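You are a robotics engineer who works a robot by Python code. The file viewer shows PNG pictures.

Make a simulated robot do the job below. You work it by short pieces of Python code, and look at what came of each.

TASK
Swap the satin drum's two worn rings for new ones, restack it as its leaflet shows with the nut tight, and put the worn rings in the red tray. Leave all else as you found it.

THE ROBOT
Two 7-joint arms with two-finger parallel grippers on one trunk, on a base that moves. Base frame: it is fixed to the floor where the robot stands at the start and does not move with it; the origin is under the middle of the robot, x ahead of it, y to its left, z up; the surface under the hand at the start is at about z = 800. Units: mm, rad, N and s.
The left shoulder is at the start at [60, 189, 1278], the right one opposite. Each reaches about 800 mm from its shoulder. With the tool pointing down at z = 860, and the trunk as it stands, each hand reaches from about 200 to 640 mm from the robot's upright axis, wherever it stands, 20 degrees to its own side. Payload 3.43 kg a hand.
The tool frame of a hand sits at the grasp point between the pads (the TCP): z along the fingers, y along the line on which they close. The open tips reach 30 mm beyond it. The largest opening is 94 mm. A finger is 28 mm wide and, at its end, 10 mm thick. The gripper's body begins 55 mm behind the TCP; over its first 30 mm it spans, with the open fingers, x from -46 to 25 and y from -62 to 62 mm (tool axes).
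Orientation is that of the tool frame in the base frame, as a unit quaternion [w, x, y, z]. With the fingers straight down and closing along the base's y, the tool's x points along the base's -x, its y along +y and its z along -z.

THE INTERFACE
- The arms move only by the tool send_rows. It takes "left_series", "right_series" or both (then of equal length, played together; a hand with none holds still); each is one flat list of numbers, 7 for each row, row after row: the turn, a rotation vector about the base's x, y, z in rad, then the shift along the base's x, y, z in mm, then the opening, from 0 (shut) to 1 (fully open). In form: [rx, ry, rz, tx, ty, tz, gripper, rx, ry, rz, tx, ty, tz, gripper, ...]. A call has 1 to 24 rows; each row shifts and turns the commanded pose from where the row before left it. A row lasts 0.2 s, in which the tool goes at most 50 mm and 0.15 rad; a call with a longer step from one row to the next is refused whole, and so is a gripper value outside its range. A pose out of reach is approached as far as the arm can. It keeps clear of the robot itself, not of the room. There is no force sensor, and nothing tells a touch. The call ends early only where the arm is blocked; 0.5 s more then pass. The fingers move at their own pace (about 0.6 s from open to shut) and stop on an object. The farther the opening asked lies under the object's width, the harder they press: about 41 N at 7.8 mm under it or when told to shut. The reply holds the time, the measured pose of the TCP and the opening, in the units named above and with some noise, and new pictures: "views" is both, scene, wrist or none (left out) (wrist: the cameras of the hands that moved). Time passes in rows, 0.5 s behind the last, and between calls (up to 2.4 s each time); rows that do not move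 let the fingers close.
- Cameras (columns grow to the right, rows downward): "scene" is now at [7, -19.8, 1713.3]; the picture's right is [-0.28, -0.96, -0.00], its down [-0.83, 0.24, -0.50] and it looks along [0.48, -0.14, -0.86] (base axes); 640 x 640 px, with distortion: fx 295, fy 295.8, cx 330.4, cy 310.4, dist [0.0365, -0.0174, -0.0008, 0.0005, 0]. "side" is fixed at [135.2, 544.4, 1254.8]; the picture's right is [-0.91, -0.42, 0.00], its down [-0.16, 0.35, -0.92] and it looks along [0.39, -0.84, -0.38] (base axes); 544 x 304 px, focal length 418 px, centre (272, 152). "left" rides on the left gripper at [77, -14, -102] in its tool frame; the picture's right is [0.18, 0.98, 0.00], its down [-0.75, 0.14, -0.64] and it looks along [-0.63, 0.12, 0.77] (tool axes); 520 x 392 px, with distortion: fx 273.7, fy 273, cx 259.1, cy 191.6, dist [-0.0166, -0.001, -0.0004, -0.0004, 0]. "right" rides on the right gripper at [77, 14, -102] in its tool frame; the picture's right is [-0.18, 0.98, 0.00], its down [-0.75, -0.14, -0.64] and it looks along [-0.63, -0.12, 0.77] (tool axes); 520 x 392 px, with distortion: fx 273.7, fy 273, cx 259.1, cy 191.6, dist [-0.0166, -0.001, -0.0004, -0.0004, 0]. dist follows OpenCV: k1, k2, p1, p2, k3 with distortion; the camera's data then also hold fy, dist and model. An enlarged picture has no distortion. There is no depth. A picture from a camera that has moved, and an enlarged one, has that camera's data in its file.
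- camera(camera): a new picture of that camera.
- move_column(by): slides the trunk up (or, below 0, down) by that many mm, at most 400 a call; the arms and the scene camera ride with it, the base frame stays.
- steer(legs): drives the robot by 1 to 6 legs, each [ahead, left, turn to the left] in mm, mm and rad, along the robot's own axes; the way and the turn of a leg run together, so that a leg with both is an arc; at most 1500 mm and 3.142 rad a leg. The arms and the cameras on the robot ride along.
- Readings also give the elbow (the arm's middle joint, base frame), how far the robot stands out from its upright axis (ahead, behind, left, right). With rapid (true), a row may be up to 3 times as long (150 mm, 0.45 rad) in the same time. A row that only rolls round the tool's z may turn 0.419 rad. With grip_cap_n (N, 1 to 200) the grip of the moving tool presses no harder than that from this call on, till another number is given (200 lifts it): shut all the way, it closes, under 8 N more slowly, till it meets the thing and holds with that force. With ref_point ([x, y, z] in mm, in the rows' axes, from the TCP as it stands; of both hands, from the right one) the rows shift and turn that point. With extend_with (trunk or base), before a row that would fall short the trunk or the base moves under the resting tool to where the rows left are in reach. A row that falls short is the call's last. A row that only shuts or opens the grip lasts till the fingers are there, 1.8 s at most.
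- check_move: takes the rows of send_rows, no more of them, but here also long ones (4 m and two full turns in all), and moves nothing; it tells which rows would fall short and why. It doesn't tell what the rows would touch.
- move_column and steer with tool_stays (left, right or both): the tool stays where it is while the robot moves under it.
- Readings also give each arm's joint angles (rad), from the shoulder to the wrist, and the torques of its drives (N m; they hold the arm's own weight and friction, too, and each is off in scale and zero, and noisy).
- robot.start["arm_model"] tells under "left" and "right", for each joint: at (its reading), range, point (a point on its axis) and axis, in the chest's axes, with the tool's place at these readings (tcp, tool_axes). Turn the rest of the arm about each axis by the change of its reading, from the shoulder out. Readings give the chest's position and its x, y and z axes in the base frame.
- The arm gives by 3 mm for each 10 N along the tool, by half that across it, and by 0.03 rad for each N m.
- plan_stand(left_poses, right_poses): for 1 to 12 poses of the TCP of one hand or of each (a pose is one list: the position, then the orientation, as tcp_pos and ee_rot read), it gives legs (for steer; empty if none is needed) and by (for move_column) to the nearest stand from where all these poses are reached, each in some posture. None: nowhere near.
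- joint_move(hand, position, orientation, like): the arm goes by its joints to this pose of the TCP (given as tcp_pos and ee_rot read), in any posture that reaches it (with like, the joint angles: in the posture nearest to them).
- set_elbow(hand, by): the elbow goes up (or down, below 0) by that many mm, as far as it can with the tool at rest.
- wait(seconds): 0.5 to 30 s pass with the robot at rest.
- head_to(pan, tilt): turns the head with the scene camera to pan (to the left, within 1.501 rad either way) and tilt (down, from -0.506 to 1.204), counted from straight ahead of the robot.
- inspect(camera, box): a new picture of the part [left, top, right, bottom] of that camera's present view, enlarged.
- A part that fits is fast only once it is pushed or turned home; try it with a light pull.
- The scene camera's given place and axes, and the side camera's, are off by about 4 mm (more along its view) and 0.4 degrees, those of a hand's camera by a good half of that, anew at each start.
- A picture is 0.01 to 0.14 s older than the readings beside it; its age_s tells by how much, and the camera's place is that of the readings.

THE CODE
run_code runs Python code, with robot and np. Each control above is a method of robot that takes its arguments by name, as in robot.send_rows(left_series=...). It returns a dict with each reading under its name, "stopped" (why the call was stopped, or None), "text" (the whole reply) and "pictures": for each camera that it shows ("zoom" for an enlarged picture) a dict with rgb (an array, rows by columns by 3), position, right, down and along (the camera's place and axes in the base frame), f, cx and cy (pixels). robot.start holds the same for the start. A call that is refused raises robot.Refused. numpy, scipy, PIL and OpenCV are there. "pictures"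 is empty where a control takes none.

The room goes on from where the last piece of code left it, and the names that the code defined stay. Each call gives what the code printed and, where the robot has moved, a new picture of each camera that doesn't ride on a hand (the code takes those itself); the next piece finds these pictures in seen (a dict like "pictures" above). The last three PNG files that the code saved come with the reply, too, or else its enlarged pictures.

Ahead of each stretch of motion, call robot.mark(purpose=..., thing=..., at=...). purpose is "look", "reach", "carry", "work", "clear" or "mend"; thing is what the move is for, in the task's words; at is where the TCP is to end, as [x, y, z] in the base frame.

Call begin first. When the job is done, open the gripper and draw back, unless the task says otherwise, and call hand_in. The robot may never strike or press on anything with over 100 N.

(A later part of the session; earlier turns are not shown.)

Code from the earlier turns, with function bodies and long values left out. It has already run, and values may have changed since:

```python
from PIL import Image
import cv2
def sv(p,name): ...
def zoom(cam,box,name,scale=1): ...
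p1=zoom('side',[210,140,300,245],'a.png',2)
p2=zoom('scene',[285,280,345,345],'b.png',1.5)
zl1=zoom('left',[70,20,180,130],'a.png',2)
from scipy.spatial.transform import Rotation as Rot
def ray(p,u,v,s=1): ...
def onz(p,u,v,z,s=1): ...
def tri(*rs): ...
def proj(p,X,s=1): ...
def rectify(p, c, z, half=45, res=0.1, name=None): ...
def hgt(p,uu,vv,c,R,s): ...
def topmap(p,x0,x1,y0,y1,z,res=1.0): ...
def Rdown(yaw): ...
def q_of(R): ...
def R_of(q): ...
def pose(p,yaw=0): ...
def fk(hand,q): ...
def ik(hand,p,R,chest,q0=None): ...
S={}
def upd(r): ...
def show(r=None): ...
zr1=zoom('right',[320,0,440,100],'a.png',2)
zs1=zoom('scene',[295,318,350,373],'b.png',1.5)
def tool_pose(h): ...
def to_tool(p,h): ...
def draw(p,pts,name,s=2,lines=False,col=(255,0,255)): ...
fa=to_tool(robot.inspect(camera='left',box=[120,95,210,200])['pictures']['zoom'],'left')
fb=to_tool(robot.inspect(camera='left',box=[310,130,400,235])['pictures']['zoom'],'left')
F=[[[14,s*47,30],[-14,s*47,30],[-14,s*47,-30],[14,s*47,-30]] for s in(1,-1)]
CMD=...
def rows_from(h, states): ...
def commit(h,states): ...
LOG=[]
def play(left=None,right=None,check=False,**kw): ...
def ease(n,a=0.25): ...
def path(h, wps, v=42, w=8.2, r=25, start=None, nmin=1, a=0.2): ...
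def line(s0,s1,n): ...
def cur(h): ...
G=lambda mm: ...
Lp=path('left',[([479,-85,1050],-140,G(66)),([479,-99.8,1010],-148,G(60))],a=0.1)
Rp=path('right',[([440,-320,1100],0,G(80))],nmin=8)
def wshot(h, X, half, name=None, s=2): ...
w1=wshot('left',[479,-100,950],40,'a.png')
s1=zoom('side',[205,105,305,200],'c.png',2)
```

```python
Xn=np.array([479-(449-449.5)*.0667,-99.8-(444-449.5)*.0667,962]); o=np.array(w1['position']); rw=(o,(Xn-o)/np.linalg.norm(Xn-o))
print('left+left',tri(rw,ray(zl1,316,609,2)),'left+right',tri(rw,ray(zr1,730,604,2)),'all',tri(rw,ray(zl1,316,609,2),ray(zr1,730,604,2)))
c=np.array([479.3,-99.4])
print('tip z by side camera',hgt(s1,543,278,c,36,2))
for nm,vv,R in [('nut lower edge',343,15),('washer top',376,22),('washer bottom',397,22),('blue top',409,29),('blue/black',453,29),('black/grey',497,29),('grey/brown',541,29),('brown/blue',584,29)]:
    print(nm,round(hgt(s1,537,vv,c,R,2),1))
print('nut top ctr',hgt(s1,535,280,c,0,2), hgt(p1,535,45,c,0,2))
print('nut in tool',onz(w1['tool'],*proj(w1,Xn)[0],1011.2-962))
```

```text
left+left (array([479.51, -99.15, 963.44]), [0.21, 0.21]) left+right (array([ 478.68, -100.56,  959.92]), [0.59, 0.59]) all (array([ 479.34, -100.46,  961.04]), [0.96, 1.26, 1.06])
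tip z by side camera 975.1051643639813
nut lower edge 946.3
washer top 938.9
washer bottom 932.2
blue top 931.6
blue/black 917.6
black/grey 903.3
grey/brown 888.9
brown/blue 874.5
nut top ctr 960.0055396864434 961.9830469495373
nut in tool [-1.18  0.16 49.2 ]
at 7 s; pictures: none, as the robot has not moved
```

```python
def finger_boxes(h):
    t,R=tool_pose(h); w=S[h+'_opening']/2; out=[]
    for s in(1,-1):
        out.append(t+R.apply(np.array([[14,s*w,30],[-14,s*w,30],[-14,s*(w+10),30],[14,s*(w+10),30]],float)))
        out.append(t+R.apply(np.array([[14,s*(w+10),0],[-14,s*(w+10),0],[-14,s*(w+10),30],[14,s*(w+10),30]],float)))
    return out
def circ(c,z,R,n=72):
    a=np.linspace(0,2*np.pi,n); return np.c_[c[0]+R*np.cos(a),c[1]+R*np.sin(a),np.full(n,z)]
s2=robot.inspect(camera='side',box=[225,125,285,176])['pictures']['zoom']
draw(s2,finger_boxes('left')+[circ(c,962,18),circ(c,932.5,29),circ(c,940.5,22)],'a.png',lines=True)
draw(w1,[circ(c,963.5,18),circ(c,934,29),circ(c,920,29),circ(c,942,22)],'b.png',lines=True)
```

```text
at 7 s; pictures: a.png, b.png
```

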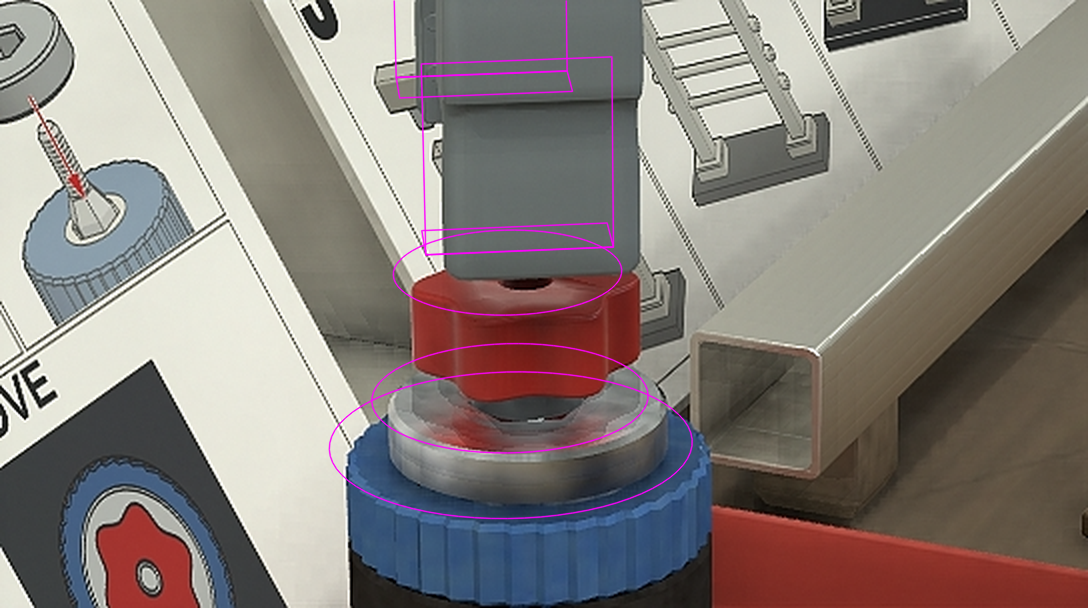

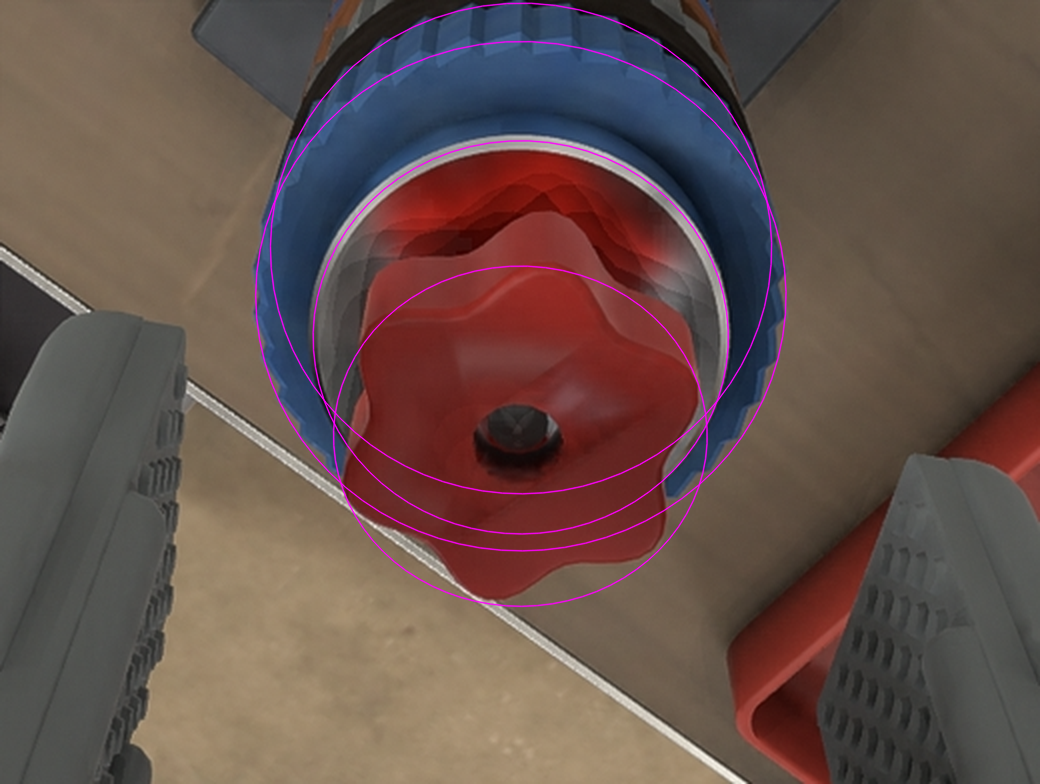

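```python
robot.mark(purpose='reach',thing='nut',at=[478.5,-99.5,977])
play(path('left',[([478.5,-99.5,977],-208,G(52))],a=0.1)); show()
w2=wshot('left',[479,-100,955],34,'a.png')
def rect_tool(w,z,half=30,res=1/15,name=None,c=(0,0)):
    # view of the tool plane z: picture up = tool +x, picture right = tool +y
    p=w['tool']; n=int(round(2*half/res)); a=(np.arange(n)-(n-1)/2)*res
    Xg=c[0]-a[:,None]+0*a[None,:]; Yg=c[1]+a[None,:]+0*a[:,None]
    uv=proj(p,np.c_[Xg.ravel(),Yg.ravel(),np.full(n*n,z)])
    im=cv2.remap(p['rgb'],uv[:,0].reshape(n,n).astype(np.float32),uv[:,1].reshape(n,n).astype(np.float32),cv2.INTER_CUBIC)
    if name: Image.fromarray(im).save(name)
    return im
rect_tool(w2,13,name='b.png')
s3=robot.inspect(camera='side',box=[225,135,285,186])['pictures']['zoom']
draw(s3,finger_boxes('left')+[circ(c,964,18),circ(c,935,29),circ(c,943,22)],'c.png',lines=True)
```

```text
left [477.1 -99.  977.7] rpy [  0.     0.   152.09] open 51.9 q [-0.75  0.82  0.35  1.55 -0.    0.42 -2.88] tq [  0.09 -11.97  -8.96  -2.91  -0.1   -0.01   0.02]
right [ 439.9 -320.8 1100.6] rpy [ 0.23 -0.    0.11] open 79.9 q [ 0.46  0.25  0.36  2.13  0.01  0.41 -0.46] tq [-0.22 -8.8  -7.6  -2.26  0.   -0.04  0.15]
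t 9.8 stopped None base [107.8, -1.0, -0.001] chest [111.9, -1.7, 1277.0]
at 10 s; pictures: scene, side, a.png, b.png, c.png
```

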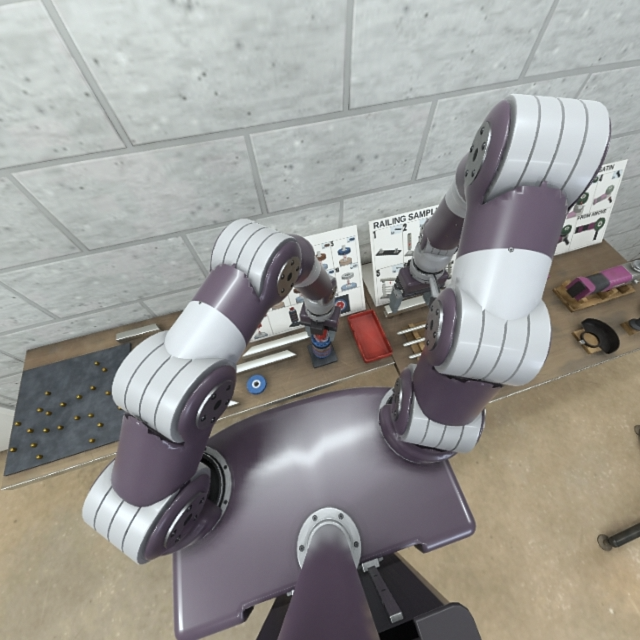

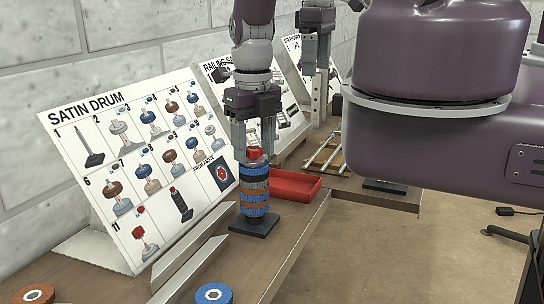

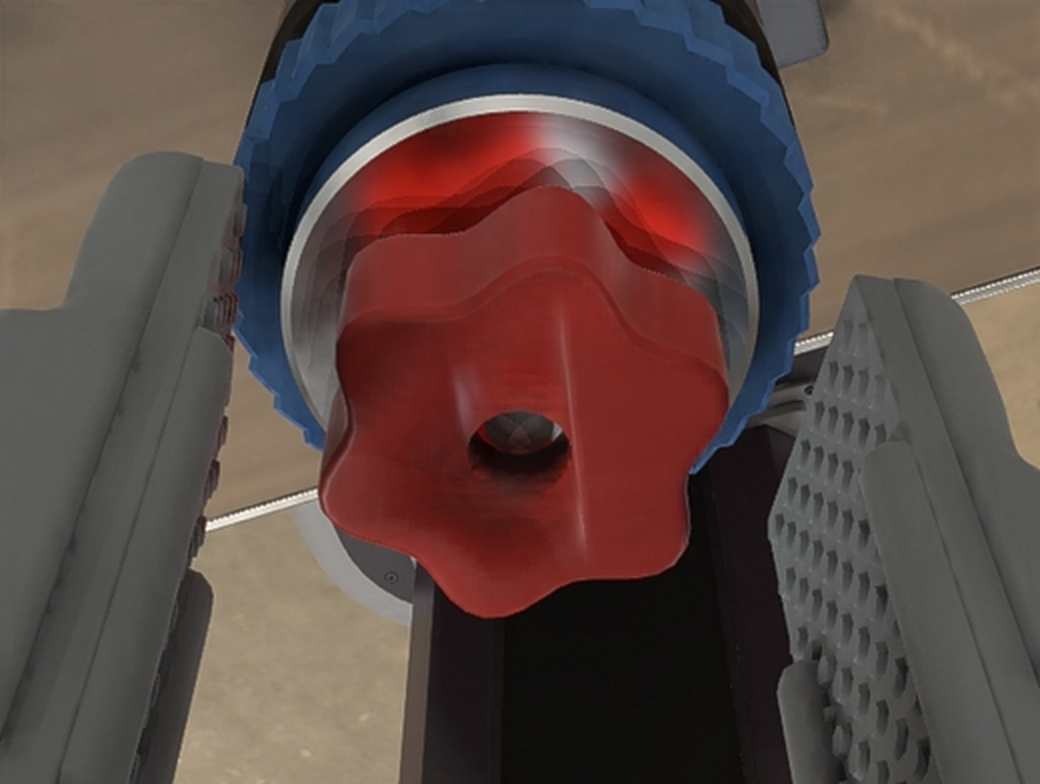

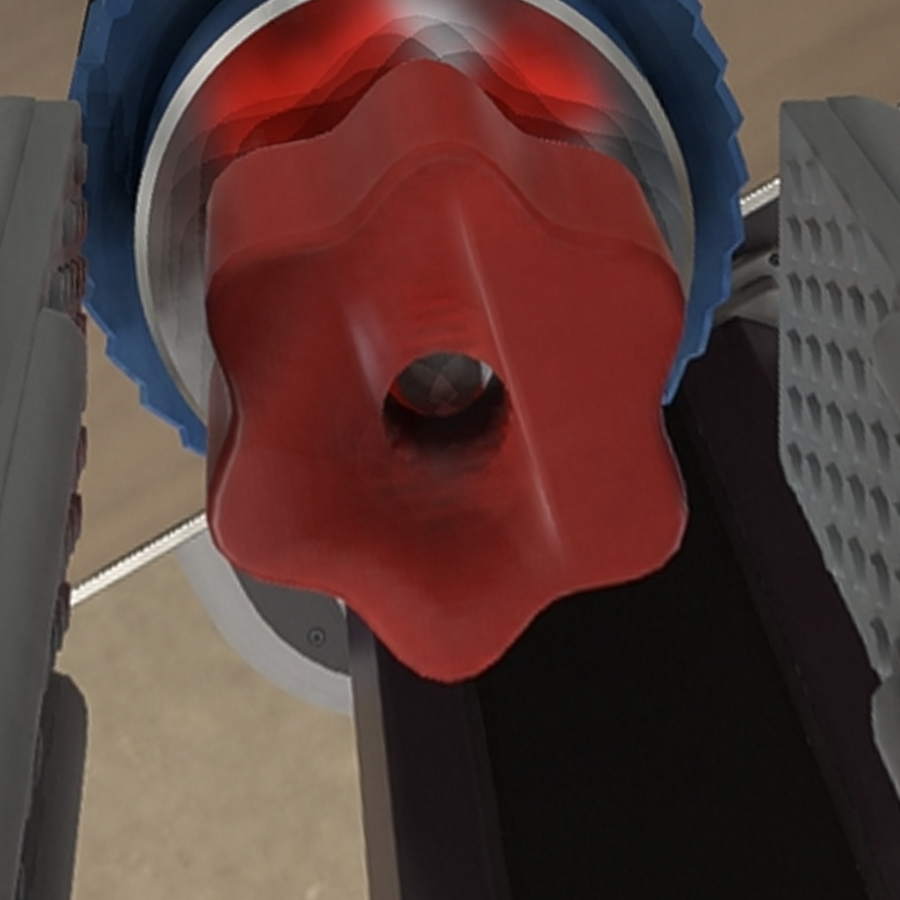

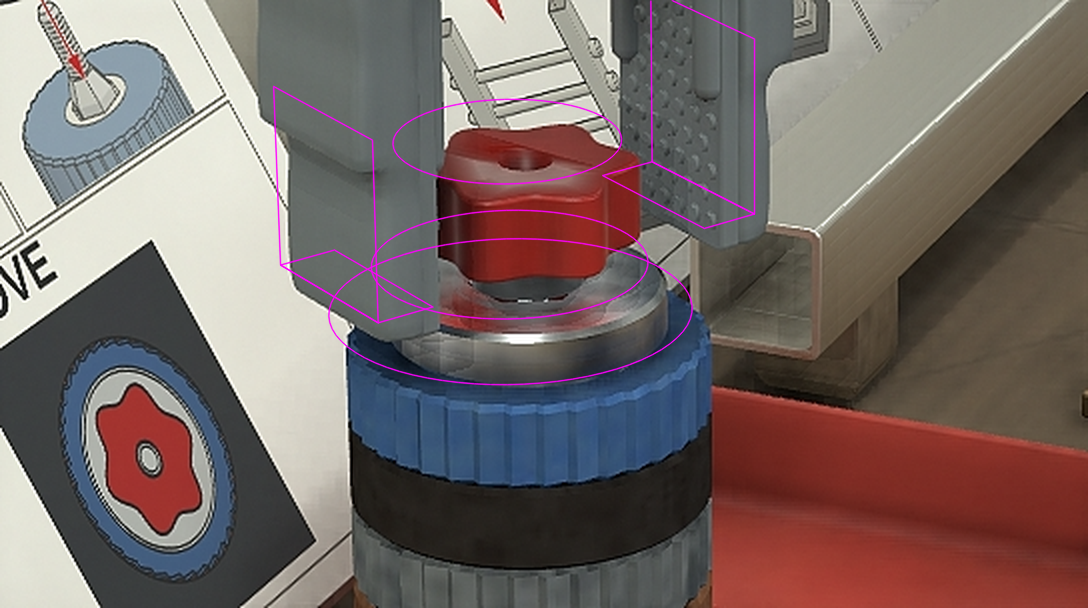

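```python
C=np.array([479.2,-99.3])
b0=zoom('side',[210,140,300,245],'a.png',2)
robot.mark(purpose='work',thing='nut',at=[*C,977])
st=[(np.r_[C,977],-208,0)]*3
play(st+line(st[-1],(np.r_[C,977.1],-188,0),3)); show()
b1=zoom('side',[210,140,300,245],'b.png',2)
w3=wshot('left',[479,-100,955],34); rect_tool(w3,13.8,name='c.png')
```

```text
left [477.4 -98.8 977.9] rpy [  0.01  -0.11 171.85] open 29.2 q [-0.75  0.82  0.35  1.54  0.    0.43 -2.54] tq [  0.96 -11.82  -9.77  -4.33  -0.19  -0.45   0.13]
right [ 439.4 -320.8 1100.8] rpy [ 0.23 -0.    0.11] open 79.9 q [ 0.46  0.25  0.36  2.12  0.01  0.41 -0.46] tq [-0.65 -9.24 -7.54 -2.07 -0.07 -0.06  0.18]
t 11.7 stopped None base [107.7, -1.0, -0.001] chest [110.4, -1.8, 1278.0]
at 12 s; pictures: scene, side, a.png, b.png, c.png
```

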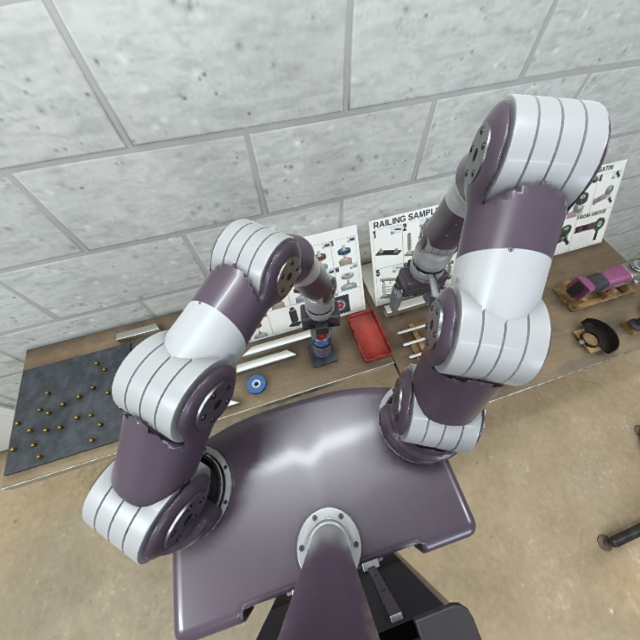

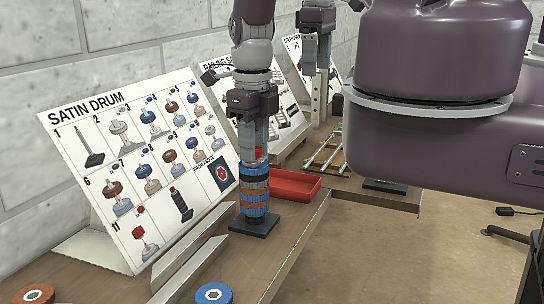

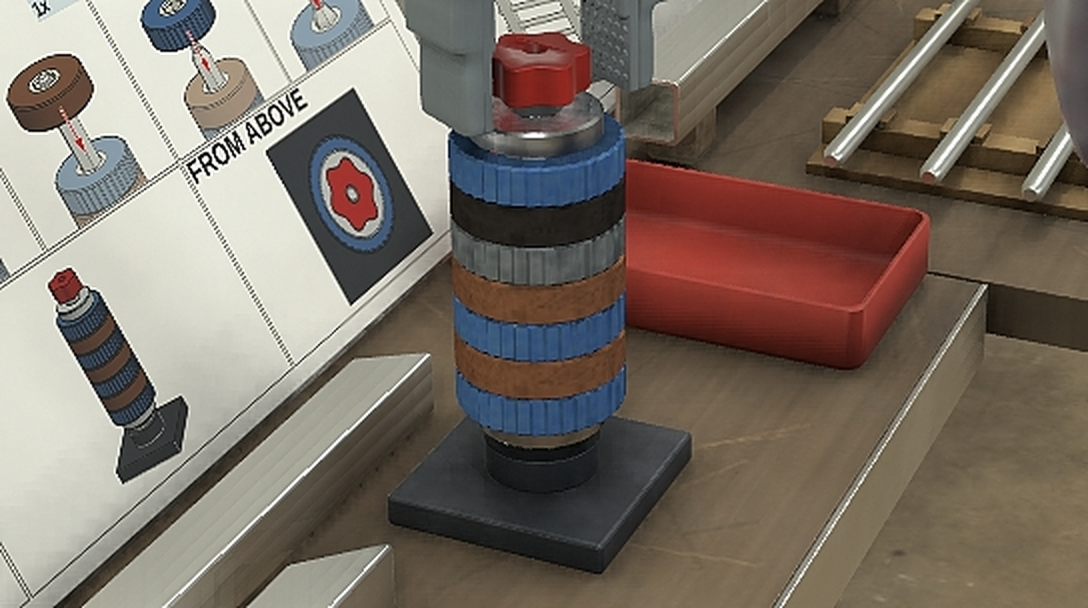

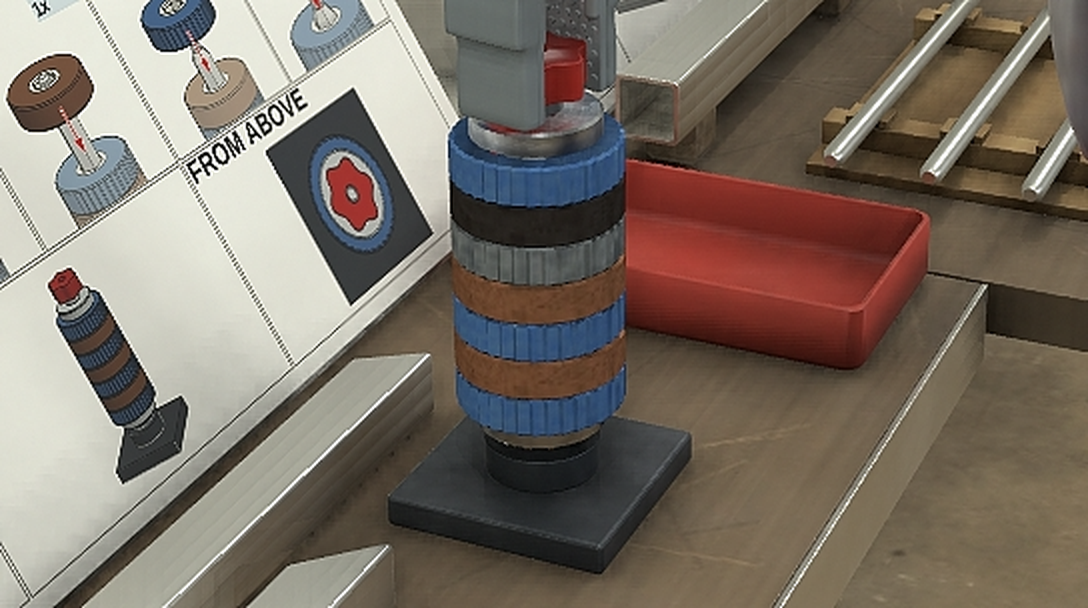

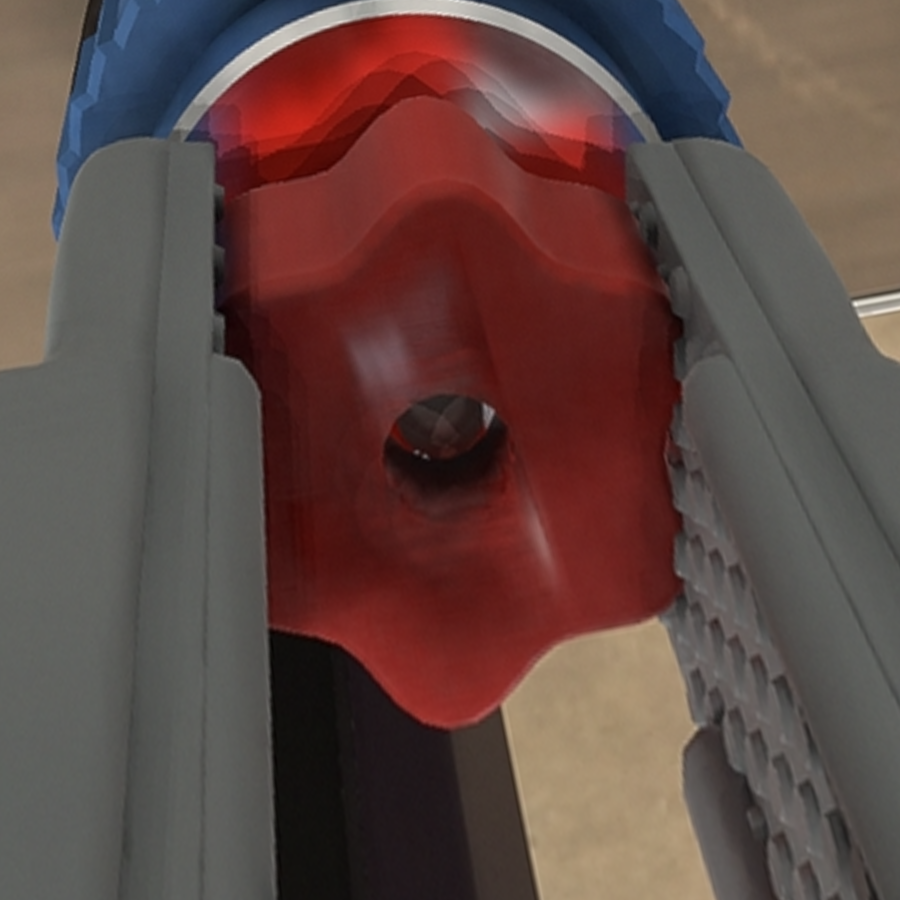

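```python
np.set_printoptions(precision=4)
for w in(w1,w2,w3): print(w['tool']['position'],w['tool']['along'],w['tool']['right'],w['position'],w['pose'][0])
np.set_printoptions(precision=2)
for i in range(4):
    r=robot.camera(camera='left'); print(r['pictures']['left']['position'], r.get('left_tcp_pos'), r.get('time_s'), r['pictures']['left']['age_s'])
```

```text
[  75.8212  -14.2908 -101.3245] [-0.6313  0.1179  0.7665] [0.1836 0.983  0.    ] [ 536.5  -47.  1112.8] [ 479.9  -98.9 1011.2]
[  77.4125  -14.2923 -101.9   ] [-0.6306  0.1175  0.7671] [0.1834 0.9831 0.0001] [ 552.2 -122.6 1079.6] [477.1 -99.  977.7]
[  75.6061  -15.1819 -103.0533] [-0.6311  0.1174  0.7667] [ 0.1826  0.9832 -0.0002] [ 554.6  -94.5 1080.8] [477.4 -98.8 977.9]
[ 554.6  -94.5 1080.8] None None 0.033
[ 554.6  -94.5 1080.8] None None 0.033
[ 554.6  -94.5 1080.8] None None 0.033
[ 554.6  -94.5 1080.8] None None 0.033
at 12 s; pictures: none, as the robot has not moved
```

```python
MOUNT={}
for h,sg in(('left',1),('right',-1)):
    al=np.array([-0.6311,0.1177*sg,0.7668]); al/=np.linalg.norm(al); rt=np.array([0.1833*sg,0.9831,0]); rt-=al*(rt@al); rt/=np.linalg.norm(rt)
    MOUNT[h]=dict(position=np.array([77,-14.*sg,-102]),right=rt,along=al,down=np.cross(al,rt))
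def to_tool(p,h):
    q=dict(p); q.update({k:v.copy() for k,v in MOUNT[h].items()}); return q
fa=to_tool(fa,'left'); fb=to_tool(fb,'left')
Q=np.array([onz(p,*uv,30,2) for p,uv in[(fa,(570,91)),(fa,(577,436)),(fb,(500,65)),(fb,(366,360))]]); print(Q,Q.mean(0))
def back(w,u,v,z,half=30,res=1/15,c=(0,0)):
    n=int(round(2*half/res)); X=np.array([c[0]-(v-(n-1)/2)*res,c[1]+(u-(n-1)/2)*res,z]); return proj(w['tool'],X)[0]
pix=[proj(w1,Xn)[0],back(w2,447,414,13),back(w3,447,456,13.8)]
for w,px,z in zip((w1,w2,w3),pix,(46.8,13.8,13.8)):
    w['tool']=to_tool(w,'left'); print(onz(w['tool'],*px,z))
```

```text
[[ 14.77 -46.99  30.  ]
 [-12.84 -46.99  30.  ]
 [ 14.63  49.12  30.  ]
 [-12.84  49.14  30.  ]] [ 0.93  1.07 30.  ]
[ 0.94  0.26 46.8 ]
[ 1.27  0.26 13.8 ]
[ 1.66  0.91 13.8 ]
at 12 s; pictures: none, as the robot has not moved
```

```python
MOUNT['left']['position']=np.array([77-0.93,-14-1.0,-102])
SB=[228,138,282,184]
def side_shot(name=None,box=SB,s=2):
    p=robot.inspect(camera='side',box=box)['pictures']['zoom']
    if name: Image.fromarray(p['rgb']).resize((544*s,304*s),Image.LANCZOS).save(name)
    return p
n0=side_shot('a.png')
st=line(cur('left'),(np.r_[C,978.6],122,0),13)
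try:
    play(st)
except robot.Refused as e: print('refused',e)
show()
n1=side_shot('b.png')
w4=wshot('left',[479,-100,955],34); rect_tool(w4,13.8,name='c.png')
```

```text
left [478.3 -97.5 979. ] rpy [ -0.15  -0.21 122.36] open 29.2 q [-0.75  0.83  0.34  1.55 -0.01  0.43  2.89] tq [ -1.58 -11.82  -9.76  -4.04   0.19  -0.11  -0.01]
right [ 440.1 -320.3 1100.8] rpy [ 0.23 -0.    0.11] open 79.9 q [ 0.46  0.24  0.39  2.1   0.01  0.41 -0.46] tq [-0.11 -8.89 -7.71 -2.15 -0.01 -0.04  0.12]
t 14.7 stopped None base [107.7, -0.9, -0.001] chest [112.3, -0.5, 1279.4]
at 15 s; pictures: scene, side, a.png, b.png, c.png
```

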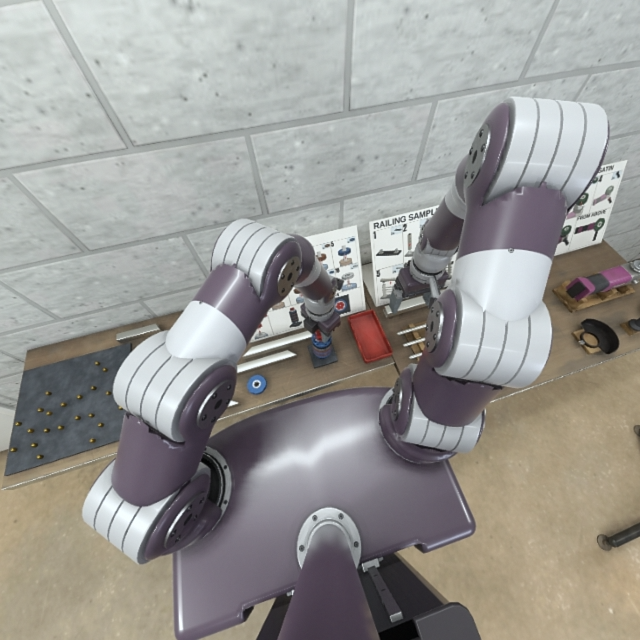

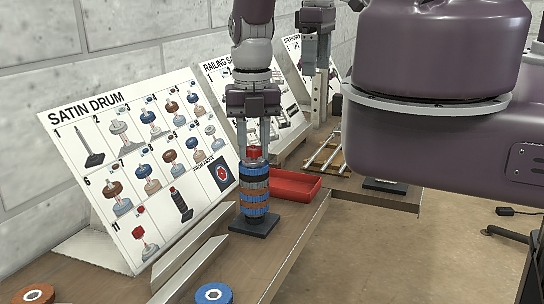

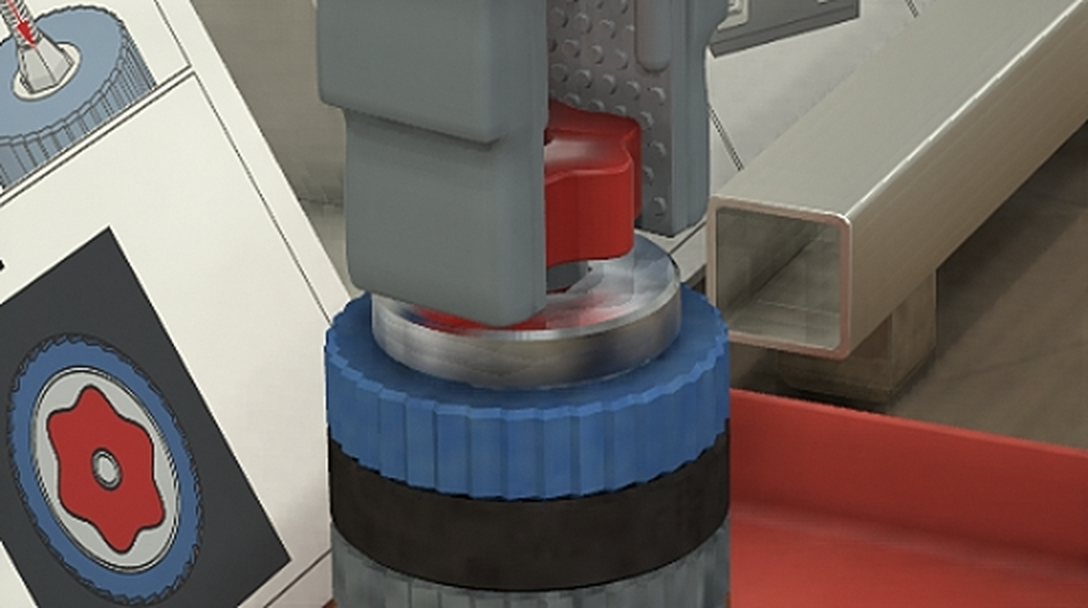

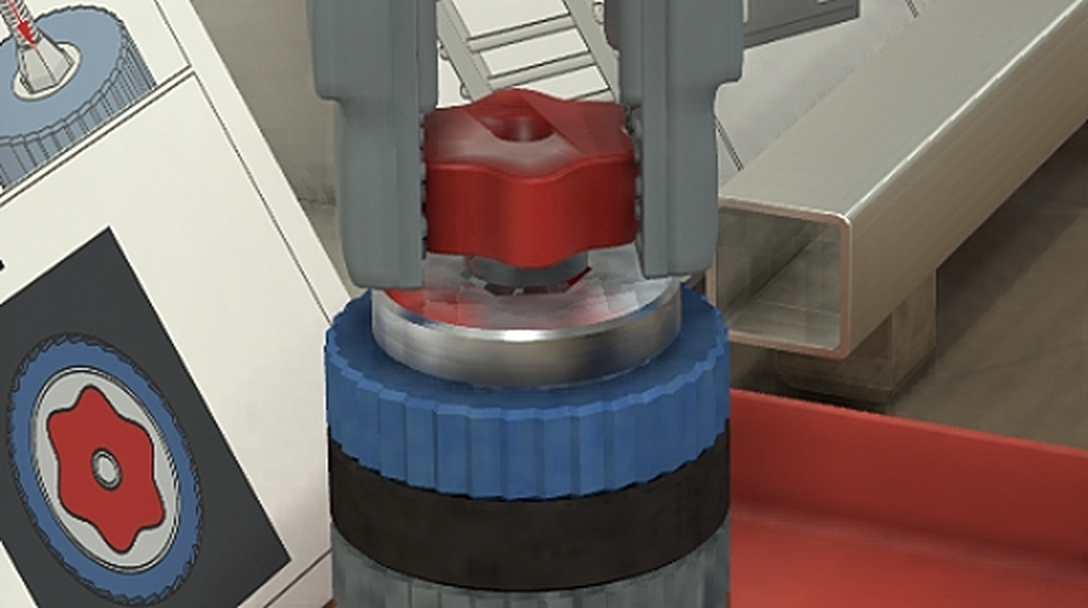

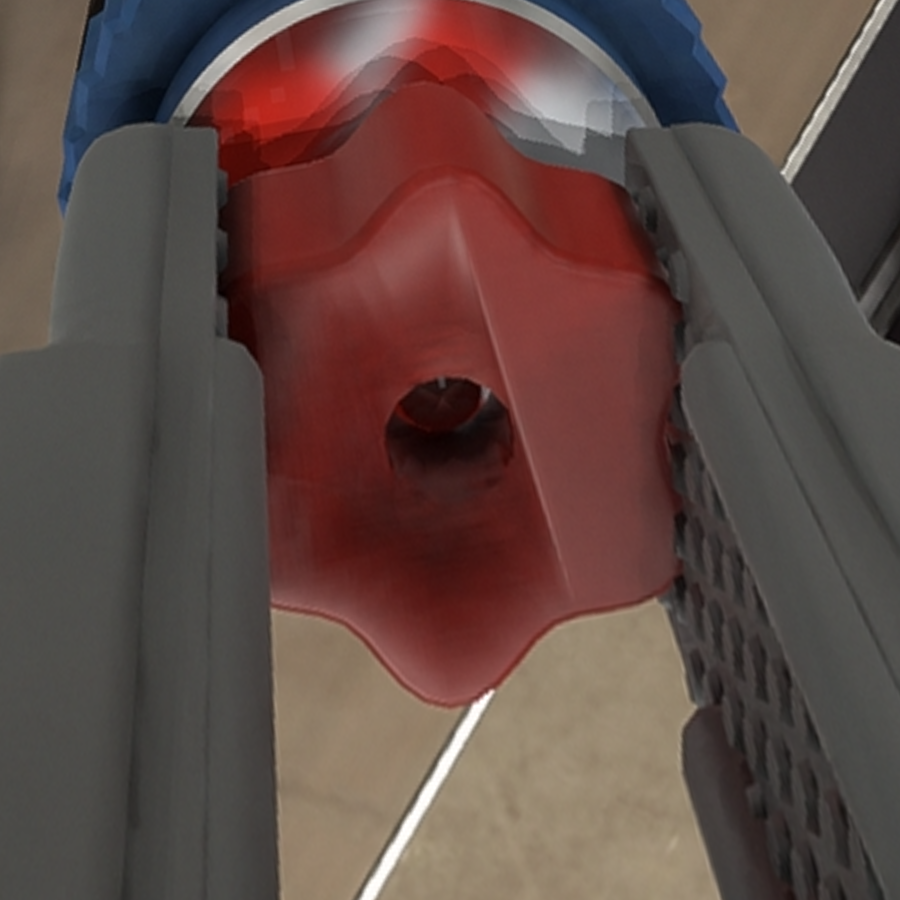

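```python
c=np.array([478.6,-98.5])
def nut_z(p):
    im=p['rgb'].astype(int); r,g,b=im[...,0],im[...,1],im[...,2]
    u=int(round(proj(p,np.r_[c,960])[0][0]+10*p['f']/2500))
    m=((r>g*2.0)&(r>b*2.0)&(r>70))[:,u-3:u+4].mean(1)>0.5
    return u,np.where(m)[0]
print(hgt(s3,525,160,c,0,2),hgt(n1,519,123,c,0,2))
print(hgt(s3,545,278,c,15.5,2),hgt(n1,527,268,c,18,2))
zoom('scene',[275,280,335,340],'a.png',1.5)
```

```text
961.046895126326 963.3108875956798
947.4083675937936 948.6182181026312
at 15 s; pictures: a.png
```

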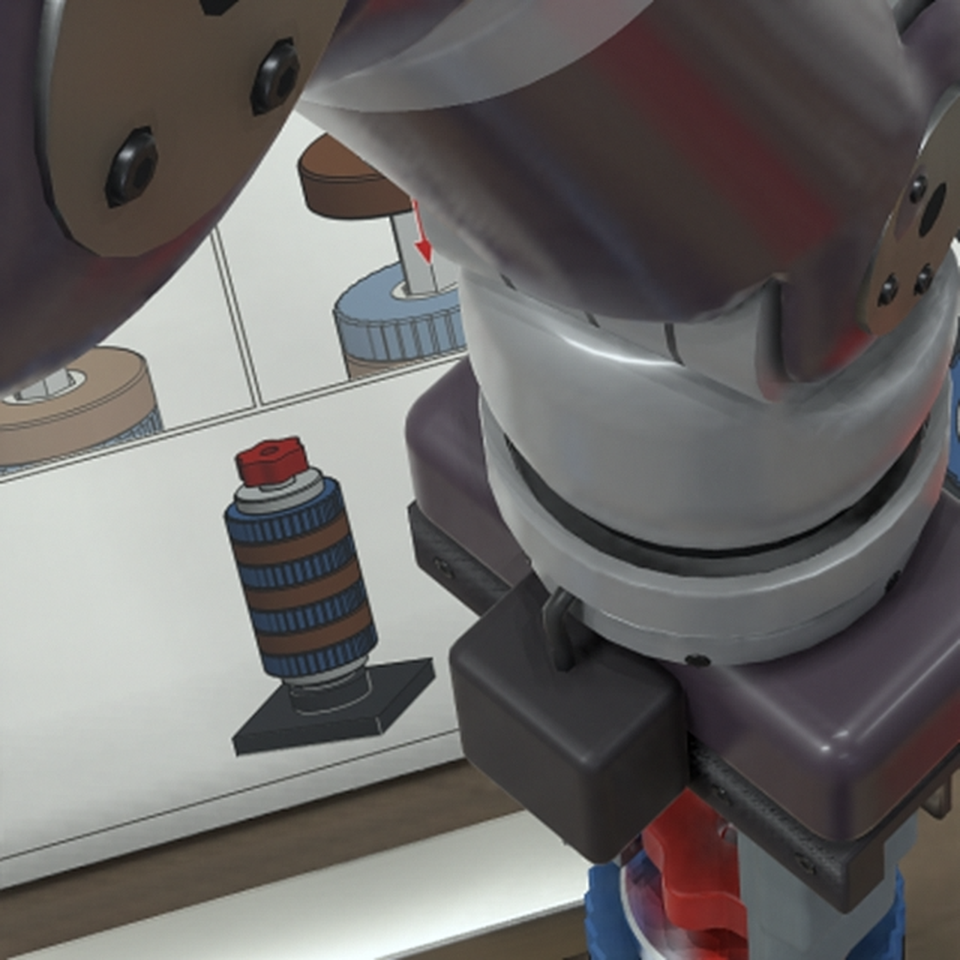

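```python
C=np.array([478.7,-98.6])
def stroke(z0,z1,y_from,y_to,gopen=G(46)):
    # let go, wind back to y_from, grip, turn to y_to
    s=cur('left'); st=[(s[0],s[1],gopen)]
    n=int(np.ceil(abs(y_from-s[1])/23.9))
    st+=line(st[-1],(np.r_[C,z0],y_from,gopen),n)
    st+=[(np.r_[C,z0],y_from,gopen),(np.r_[C,z0],y_from,0)]
    play(st)
    n=int(np.ceil(abs(y_to-y_from)/23.9))
    play(line(cur('left'),(np.r_[C,z1],y_to,0),n))
robot.mark(purpose='work',thing='nut',at=[*C,981.5])
stroke(978.6,981.5,-178,122); show()
n2=side_shot('b.png')
w5=wshot('left',[479,-100,955],34); rect_tool(w5,13.8,name='c.png')
```

```text
left [479.6 -97.3 980.5] rpy [ -0.1   -0.06 122.1 ] open 29.2 q [-0.75  0.81  0.38  1.53 -0.    0.42  2.88] tq [  0.05 -12.    -8.39  -1.67  -0.03   0.72   0.03]
right [ 440.1 -320.7 1100.2] rpy [0.23 0.11 0.11] open 79.9 q [ 0.46  0.22  0.43  2.08  0.01  0.41 -0.46] tq [-0.15 -8.69 -7.77 -2.24 -0.01 -0.03  0.13]
t 22.1 stopped None base [107.8, -0.9, -0.001] chest [112.7, -2.1, 1280.6]
at 22 s; pictures: scene, side, b.png, c.png
```

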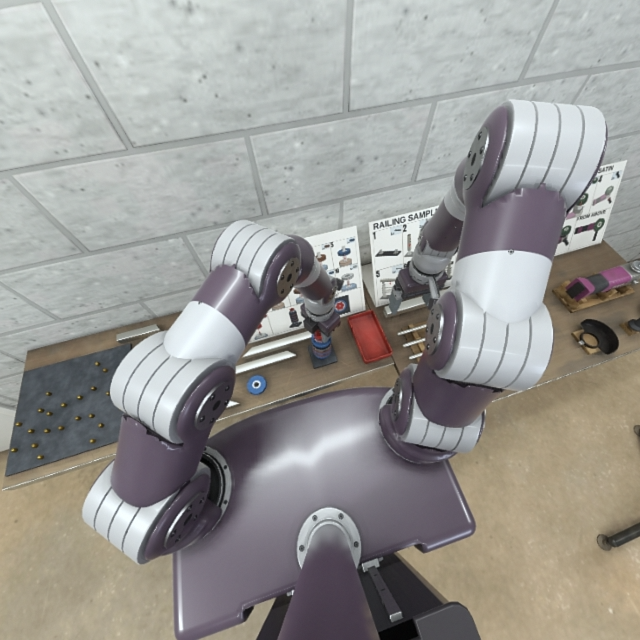

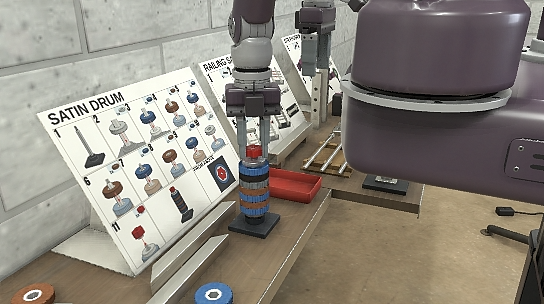

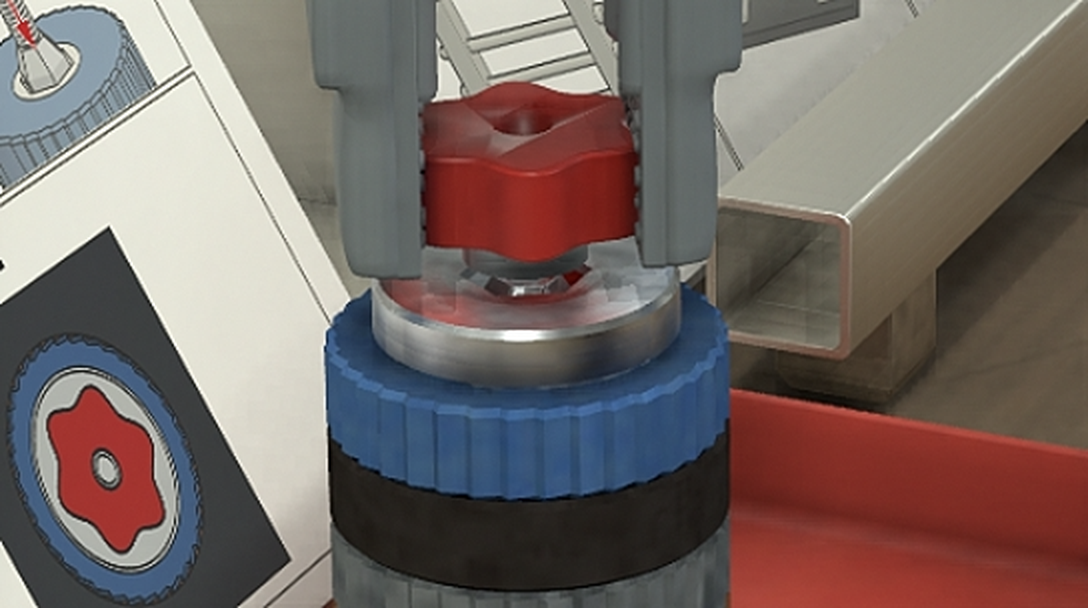

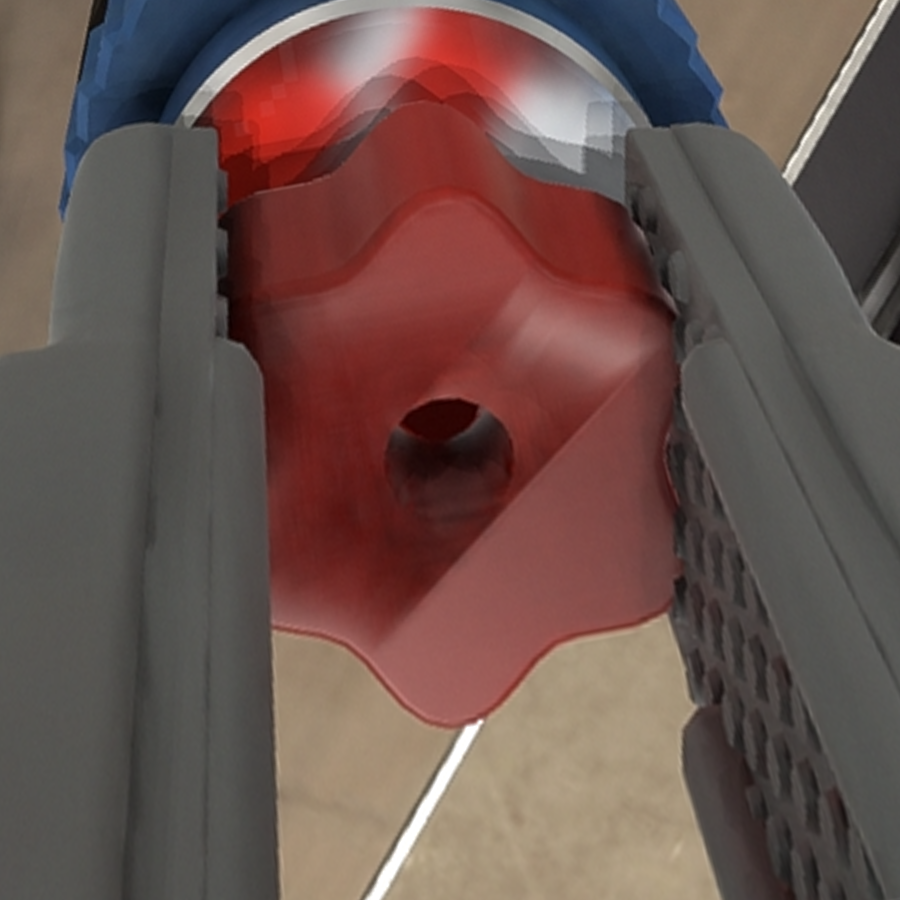

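```python
def nut_row(p):
    im=p['rgb'].astype(float)[:,258:268].mean(1); red=im[:,0]-(im[:,1]+im[:,2])/2
    idx=np.where(red>45)[0]; top=idx[0]
    # lower edge of the front lobe
    k=top+60
    while red[k]>25: k+=1
    f=(red[k-1]-25)/(red[k-1]-red[k]); return top,k-1+f
def nut_h(p): return hgt(p,263,nut_row(p)[1],c,18,1)
print(nut_row(n1),nut_row(n2),nut_h(n1),nut_h(n2))
turns=630/360; H=[nut_h(n1),nut_h(n2)]
def unscrew(k):
    global turns,nn
    for i in range(k):
        z0=977.3+1.25*turns
        robot.mark(purpose='work',thing='nut',at=[*C,z0+3.0])
        stroke(z0,z0+1.04+2.0,-178,122); turns+=300/360
        nn=side_shot('b.png'); H.append(nut_h(nn))
        print('turns %.2f rise %.2f'%(turns,H[-1]-H[-2]),S['left_tcp_pos'],CMD['left']['p'][2],S['left_opening'],S['left_joint torques'])
        if abs(H[-1]-H[-2]-1.04)>0.55: break
unscrew(3)
w5=wshot('left',[479,-100,958],34); rect_tool(w5,13.8,name='c.png')
```

```text
(np.int64(45), np.float64(134.31392931392932)) (np.int64(41), np.float64(131.05502392344496)) 948.4476761345916 949.4411397421795
turns 2.58 rise 1.05 [479.3, -98.5, 979.9] 982.5274999999999 29.3 [1.69, -12.87, -10.59, -3.38, -0.51, 0.38, 0.01]
turns 3.42 rise 1.01 [478.3, -97.3, 980.2] 983.5691666666665 29.3 [0.1, -12.09, -9.47, -2.12, -0.12, 0.68, 0.04]
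turns 4.25 rise 2.12 [478.3, -97.5, 980.9] 984.6108333333333 29.3 [0.66, -11.14, -9.3, -3.04, -0.16, 0.27, -0.07]
at 44 s; pictures: scene, side, b.png, c.png
```

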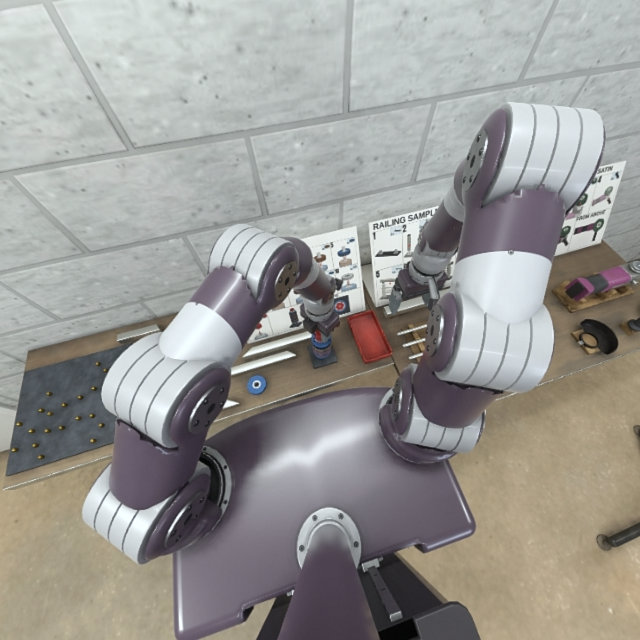

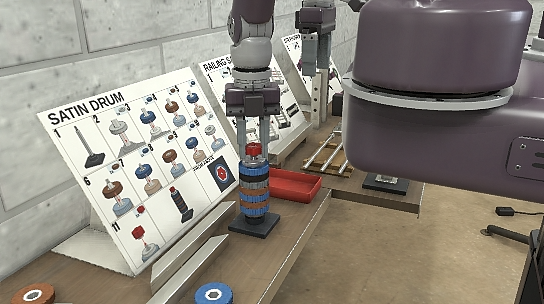

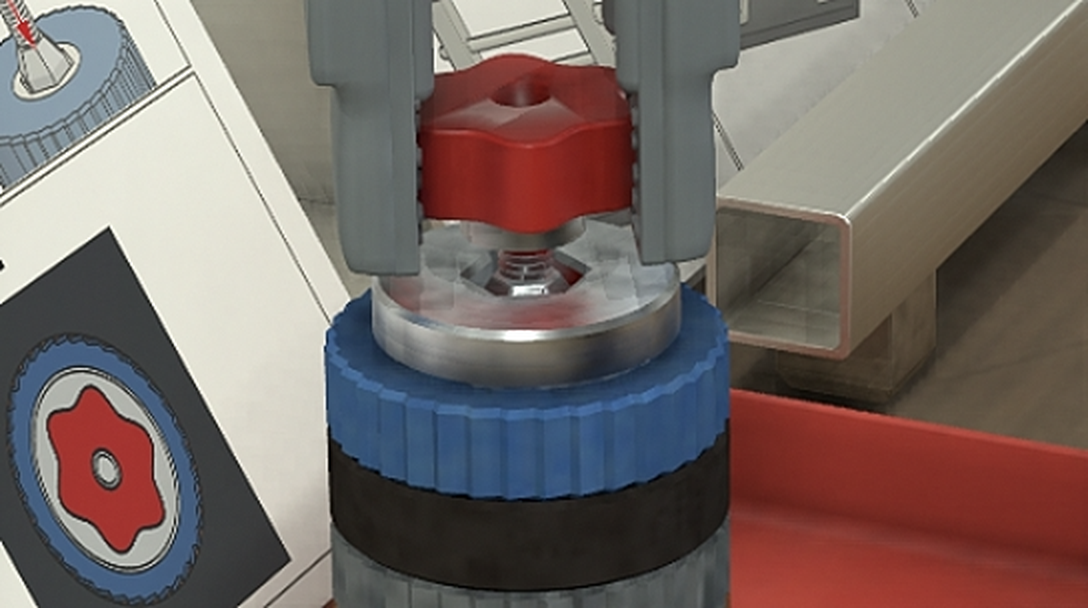

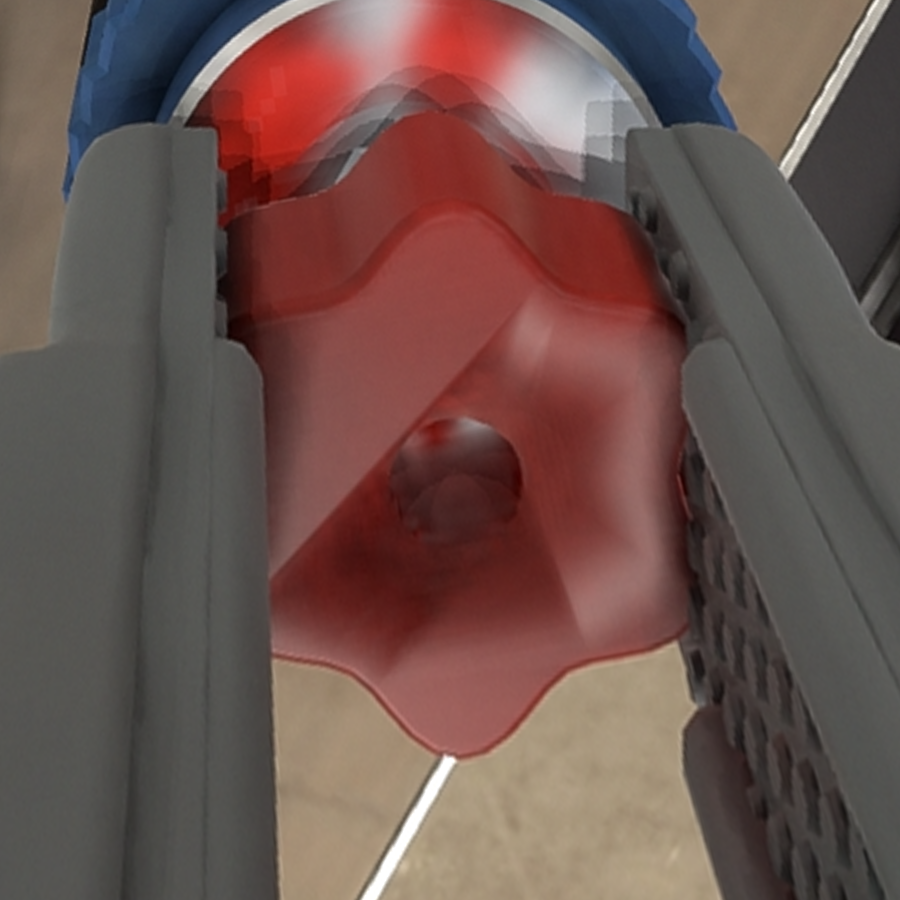

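```python
robot.mark(purpose='carry',thing='nut',at=[*C,987])
s=cur('left'); play(line(s,(s[0]+[0,0,5],122,0),2)); show()
nn=side_shot('b.png',box=[228,132,282,178])
```

```text
left [479.3 -96.9 986. ] rpy [  0.04   0.16 122.  ] open 29.3 q [-0.75  0.75  0.47  1.47  0.01  0.45  2.87] tq [  0.14 -11.39  -9.77  -3.42  -0.05   0.09  -0.04]
right [ 439.7 -319.6 1100.8] rpy [ 0.23 -0.    0.11] open 79.9 q [ 0.46  0.2   0.46  2.06  0.01  0.41 -0.46] tq [ 0.07 -8.58 -7.88 -2.4   0.02 -0.05  0.09]
t 44.4 stopped None base [107.8, -0.9, -0.001] chest [112.6, -2.1, 1282.9]
at 44 s; pictures: scene, side, b.png
```

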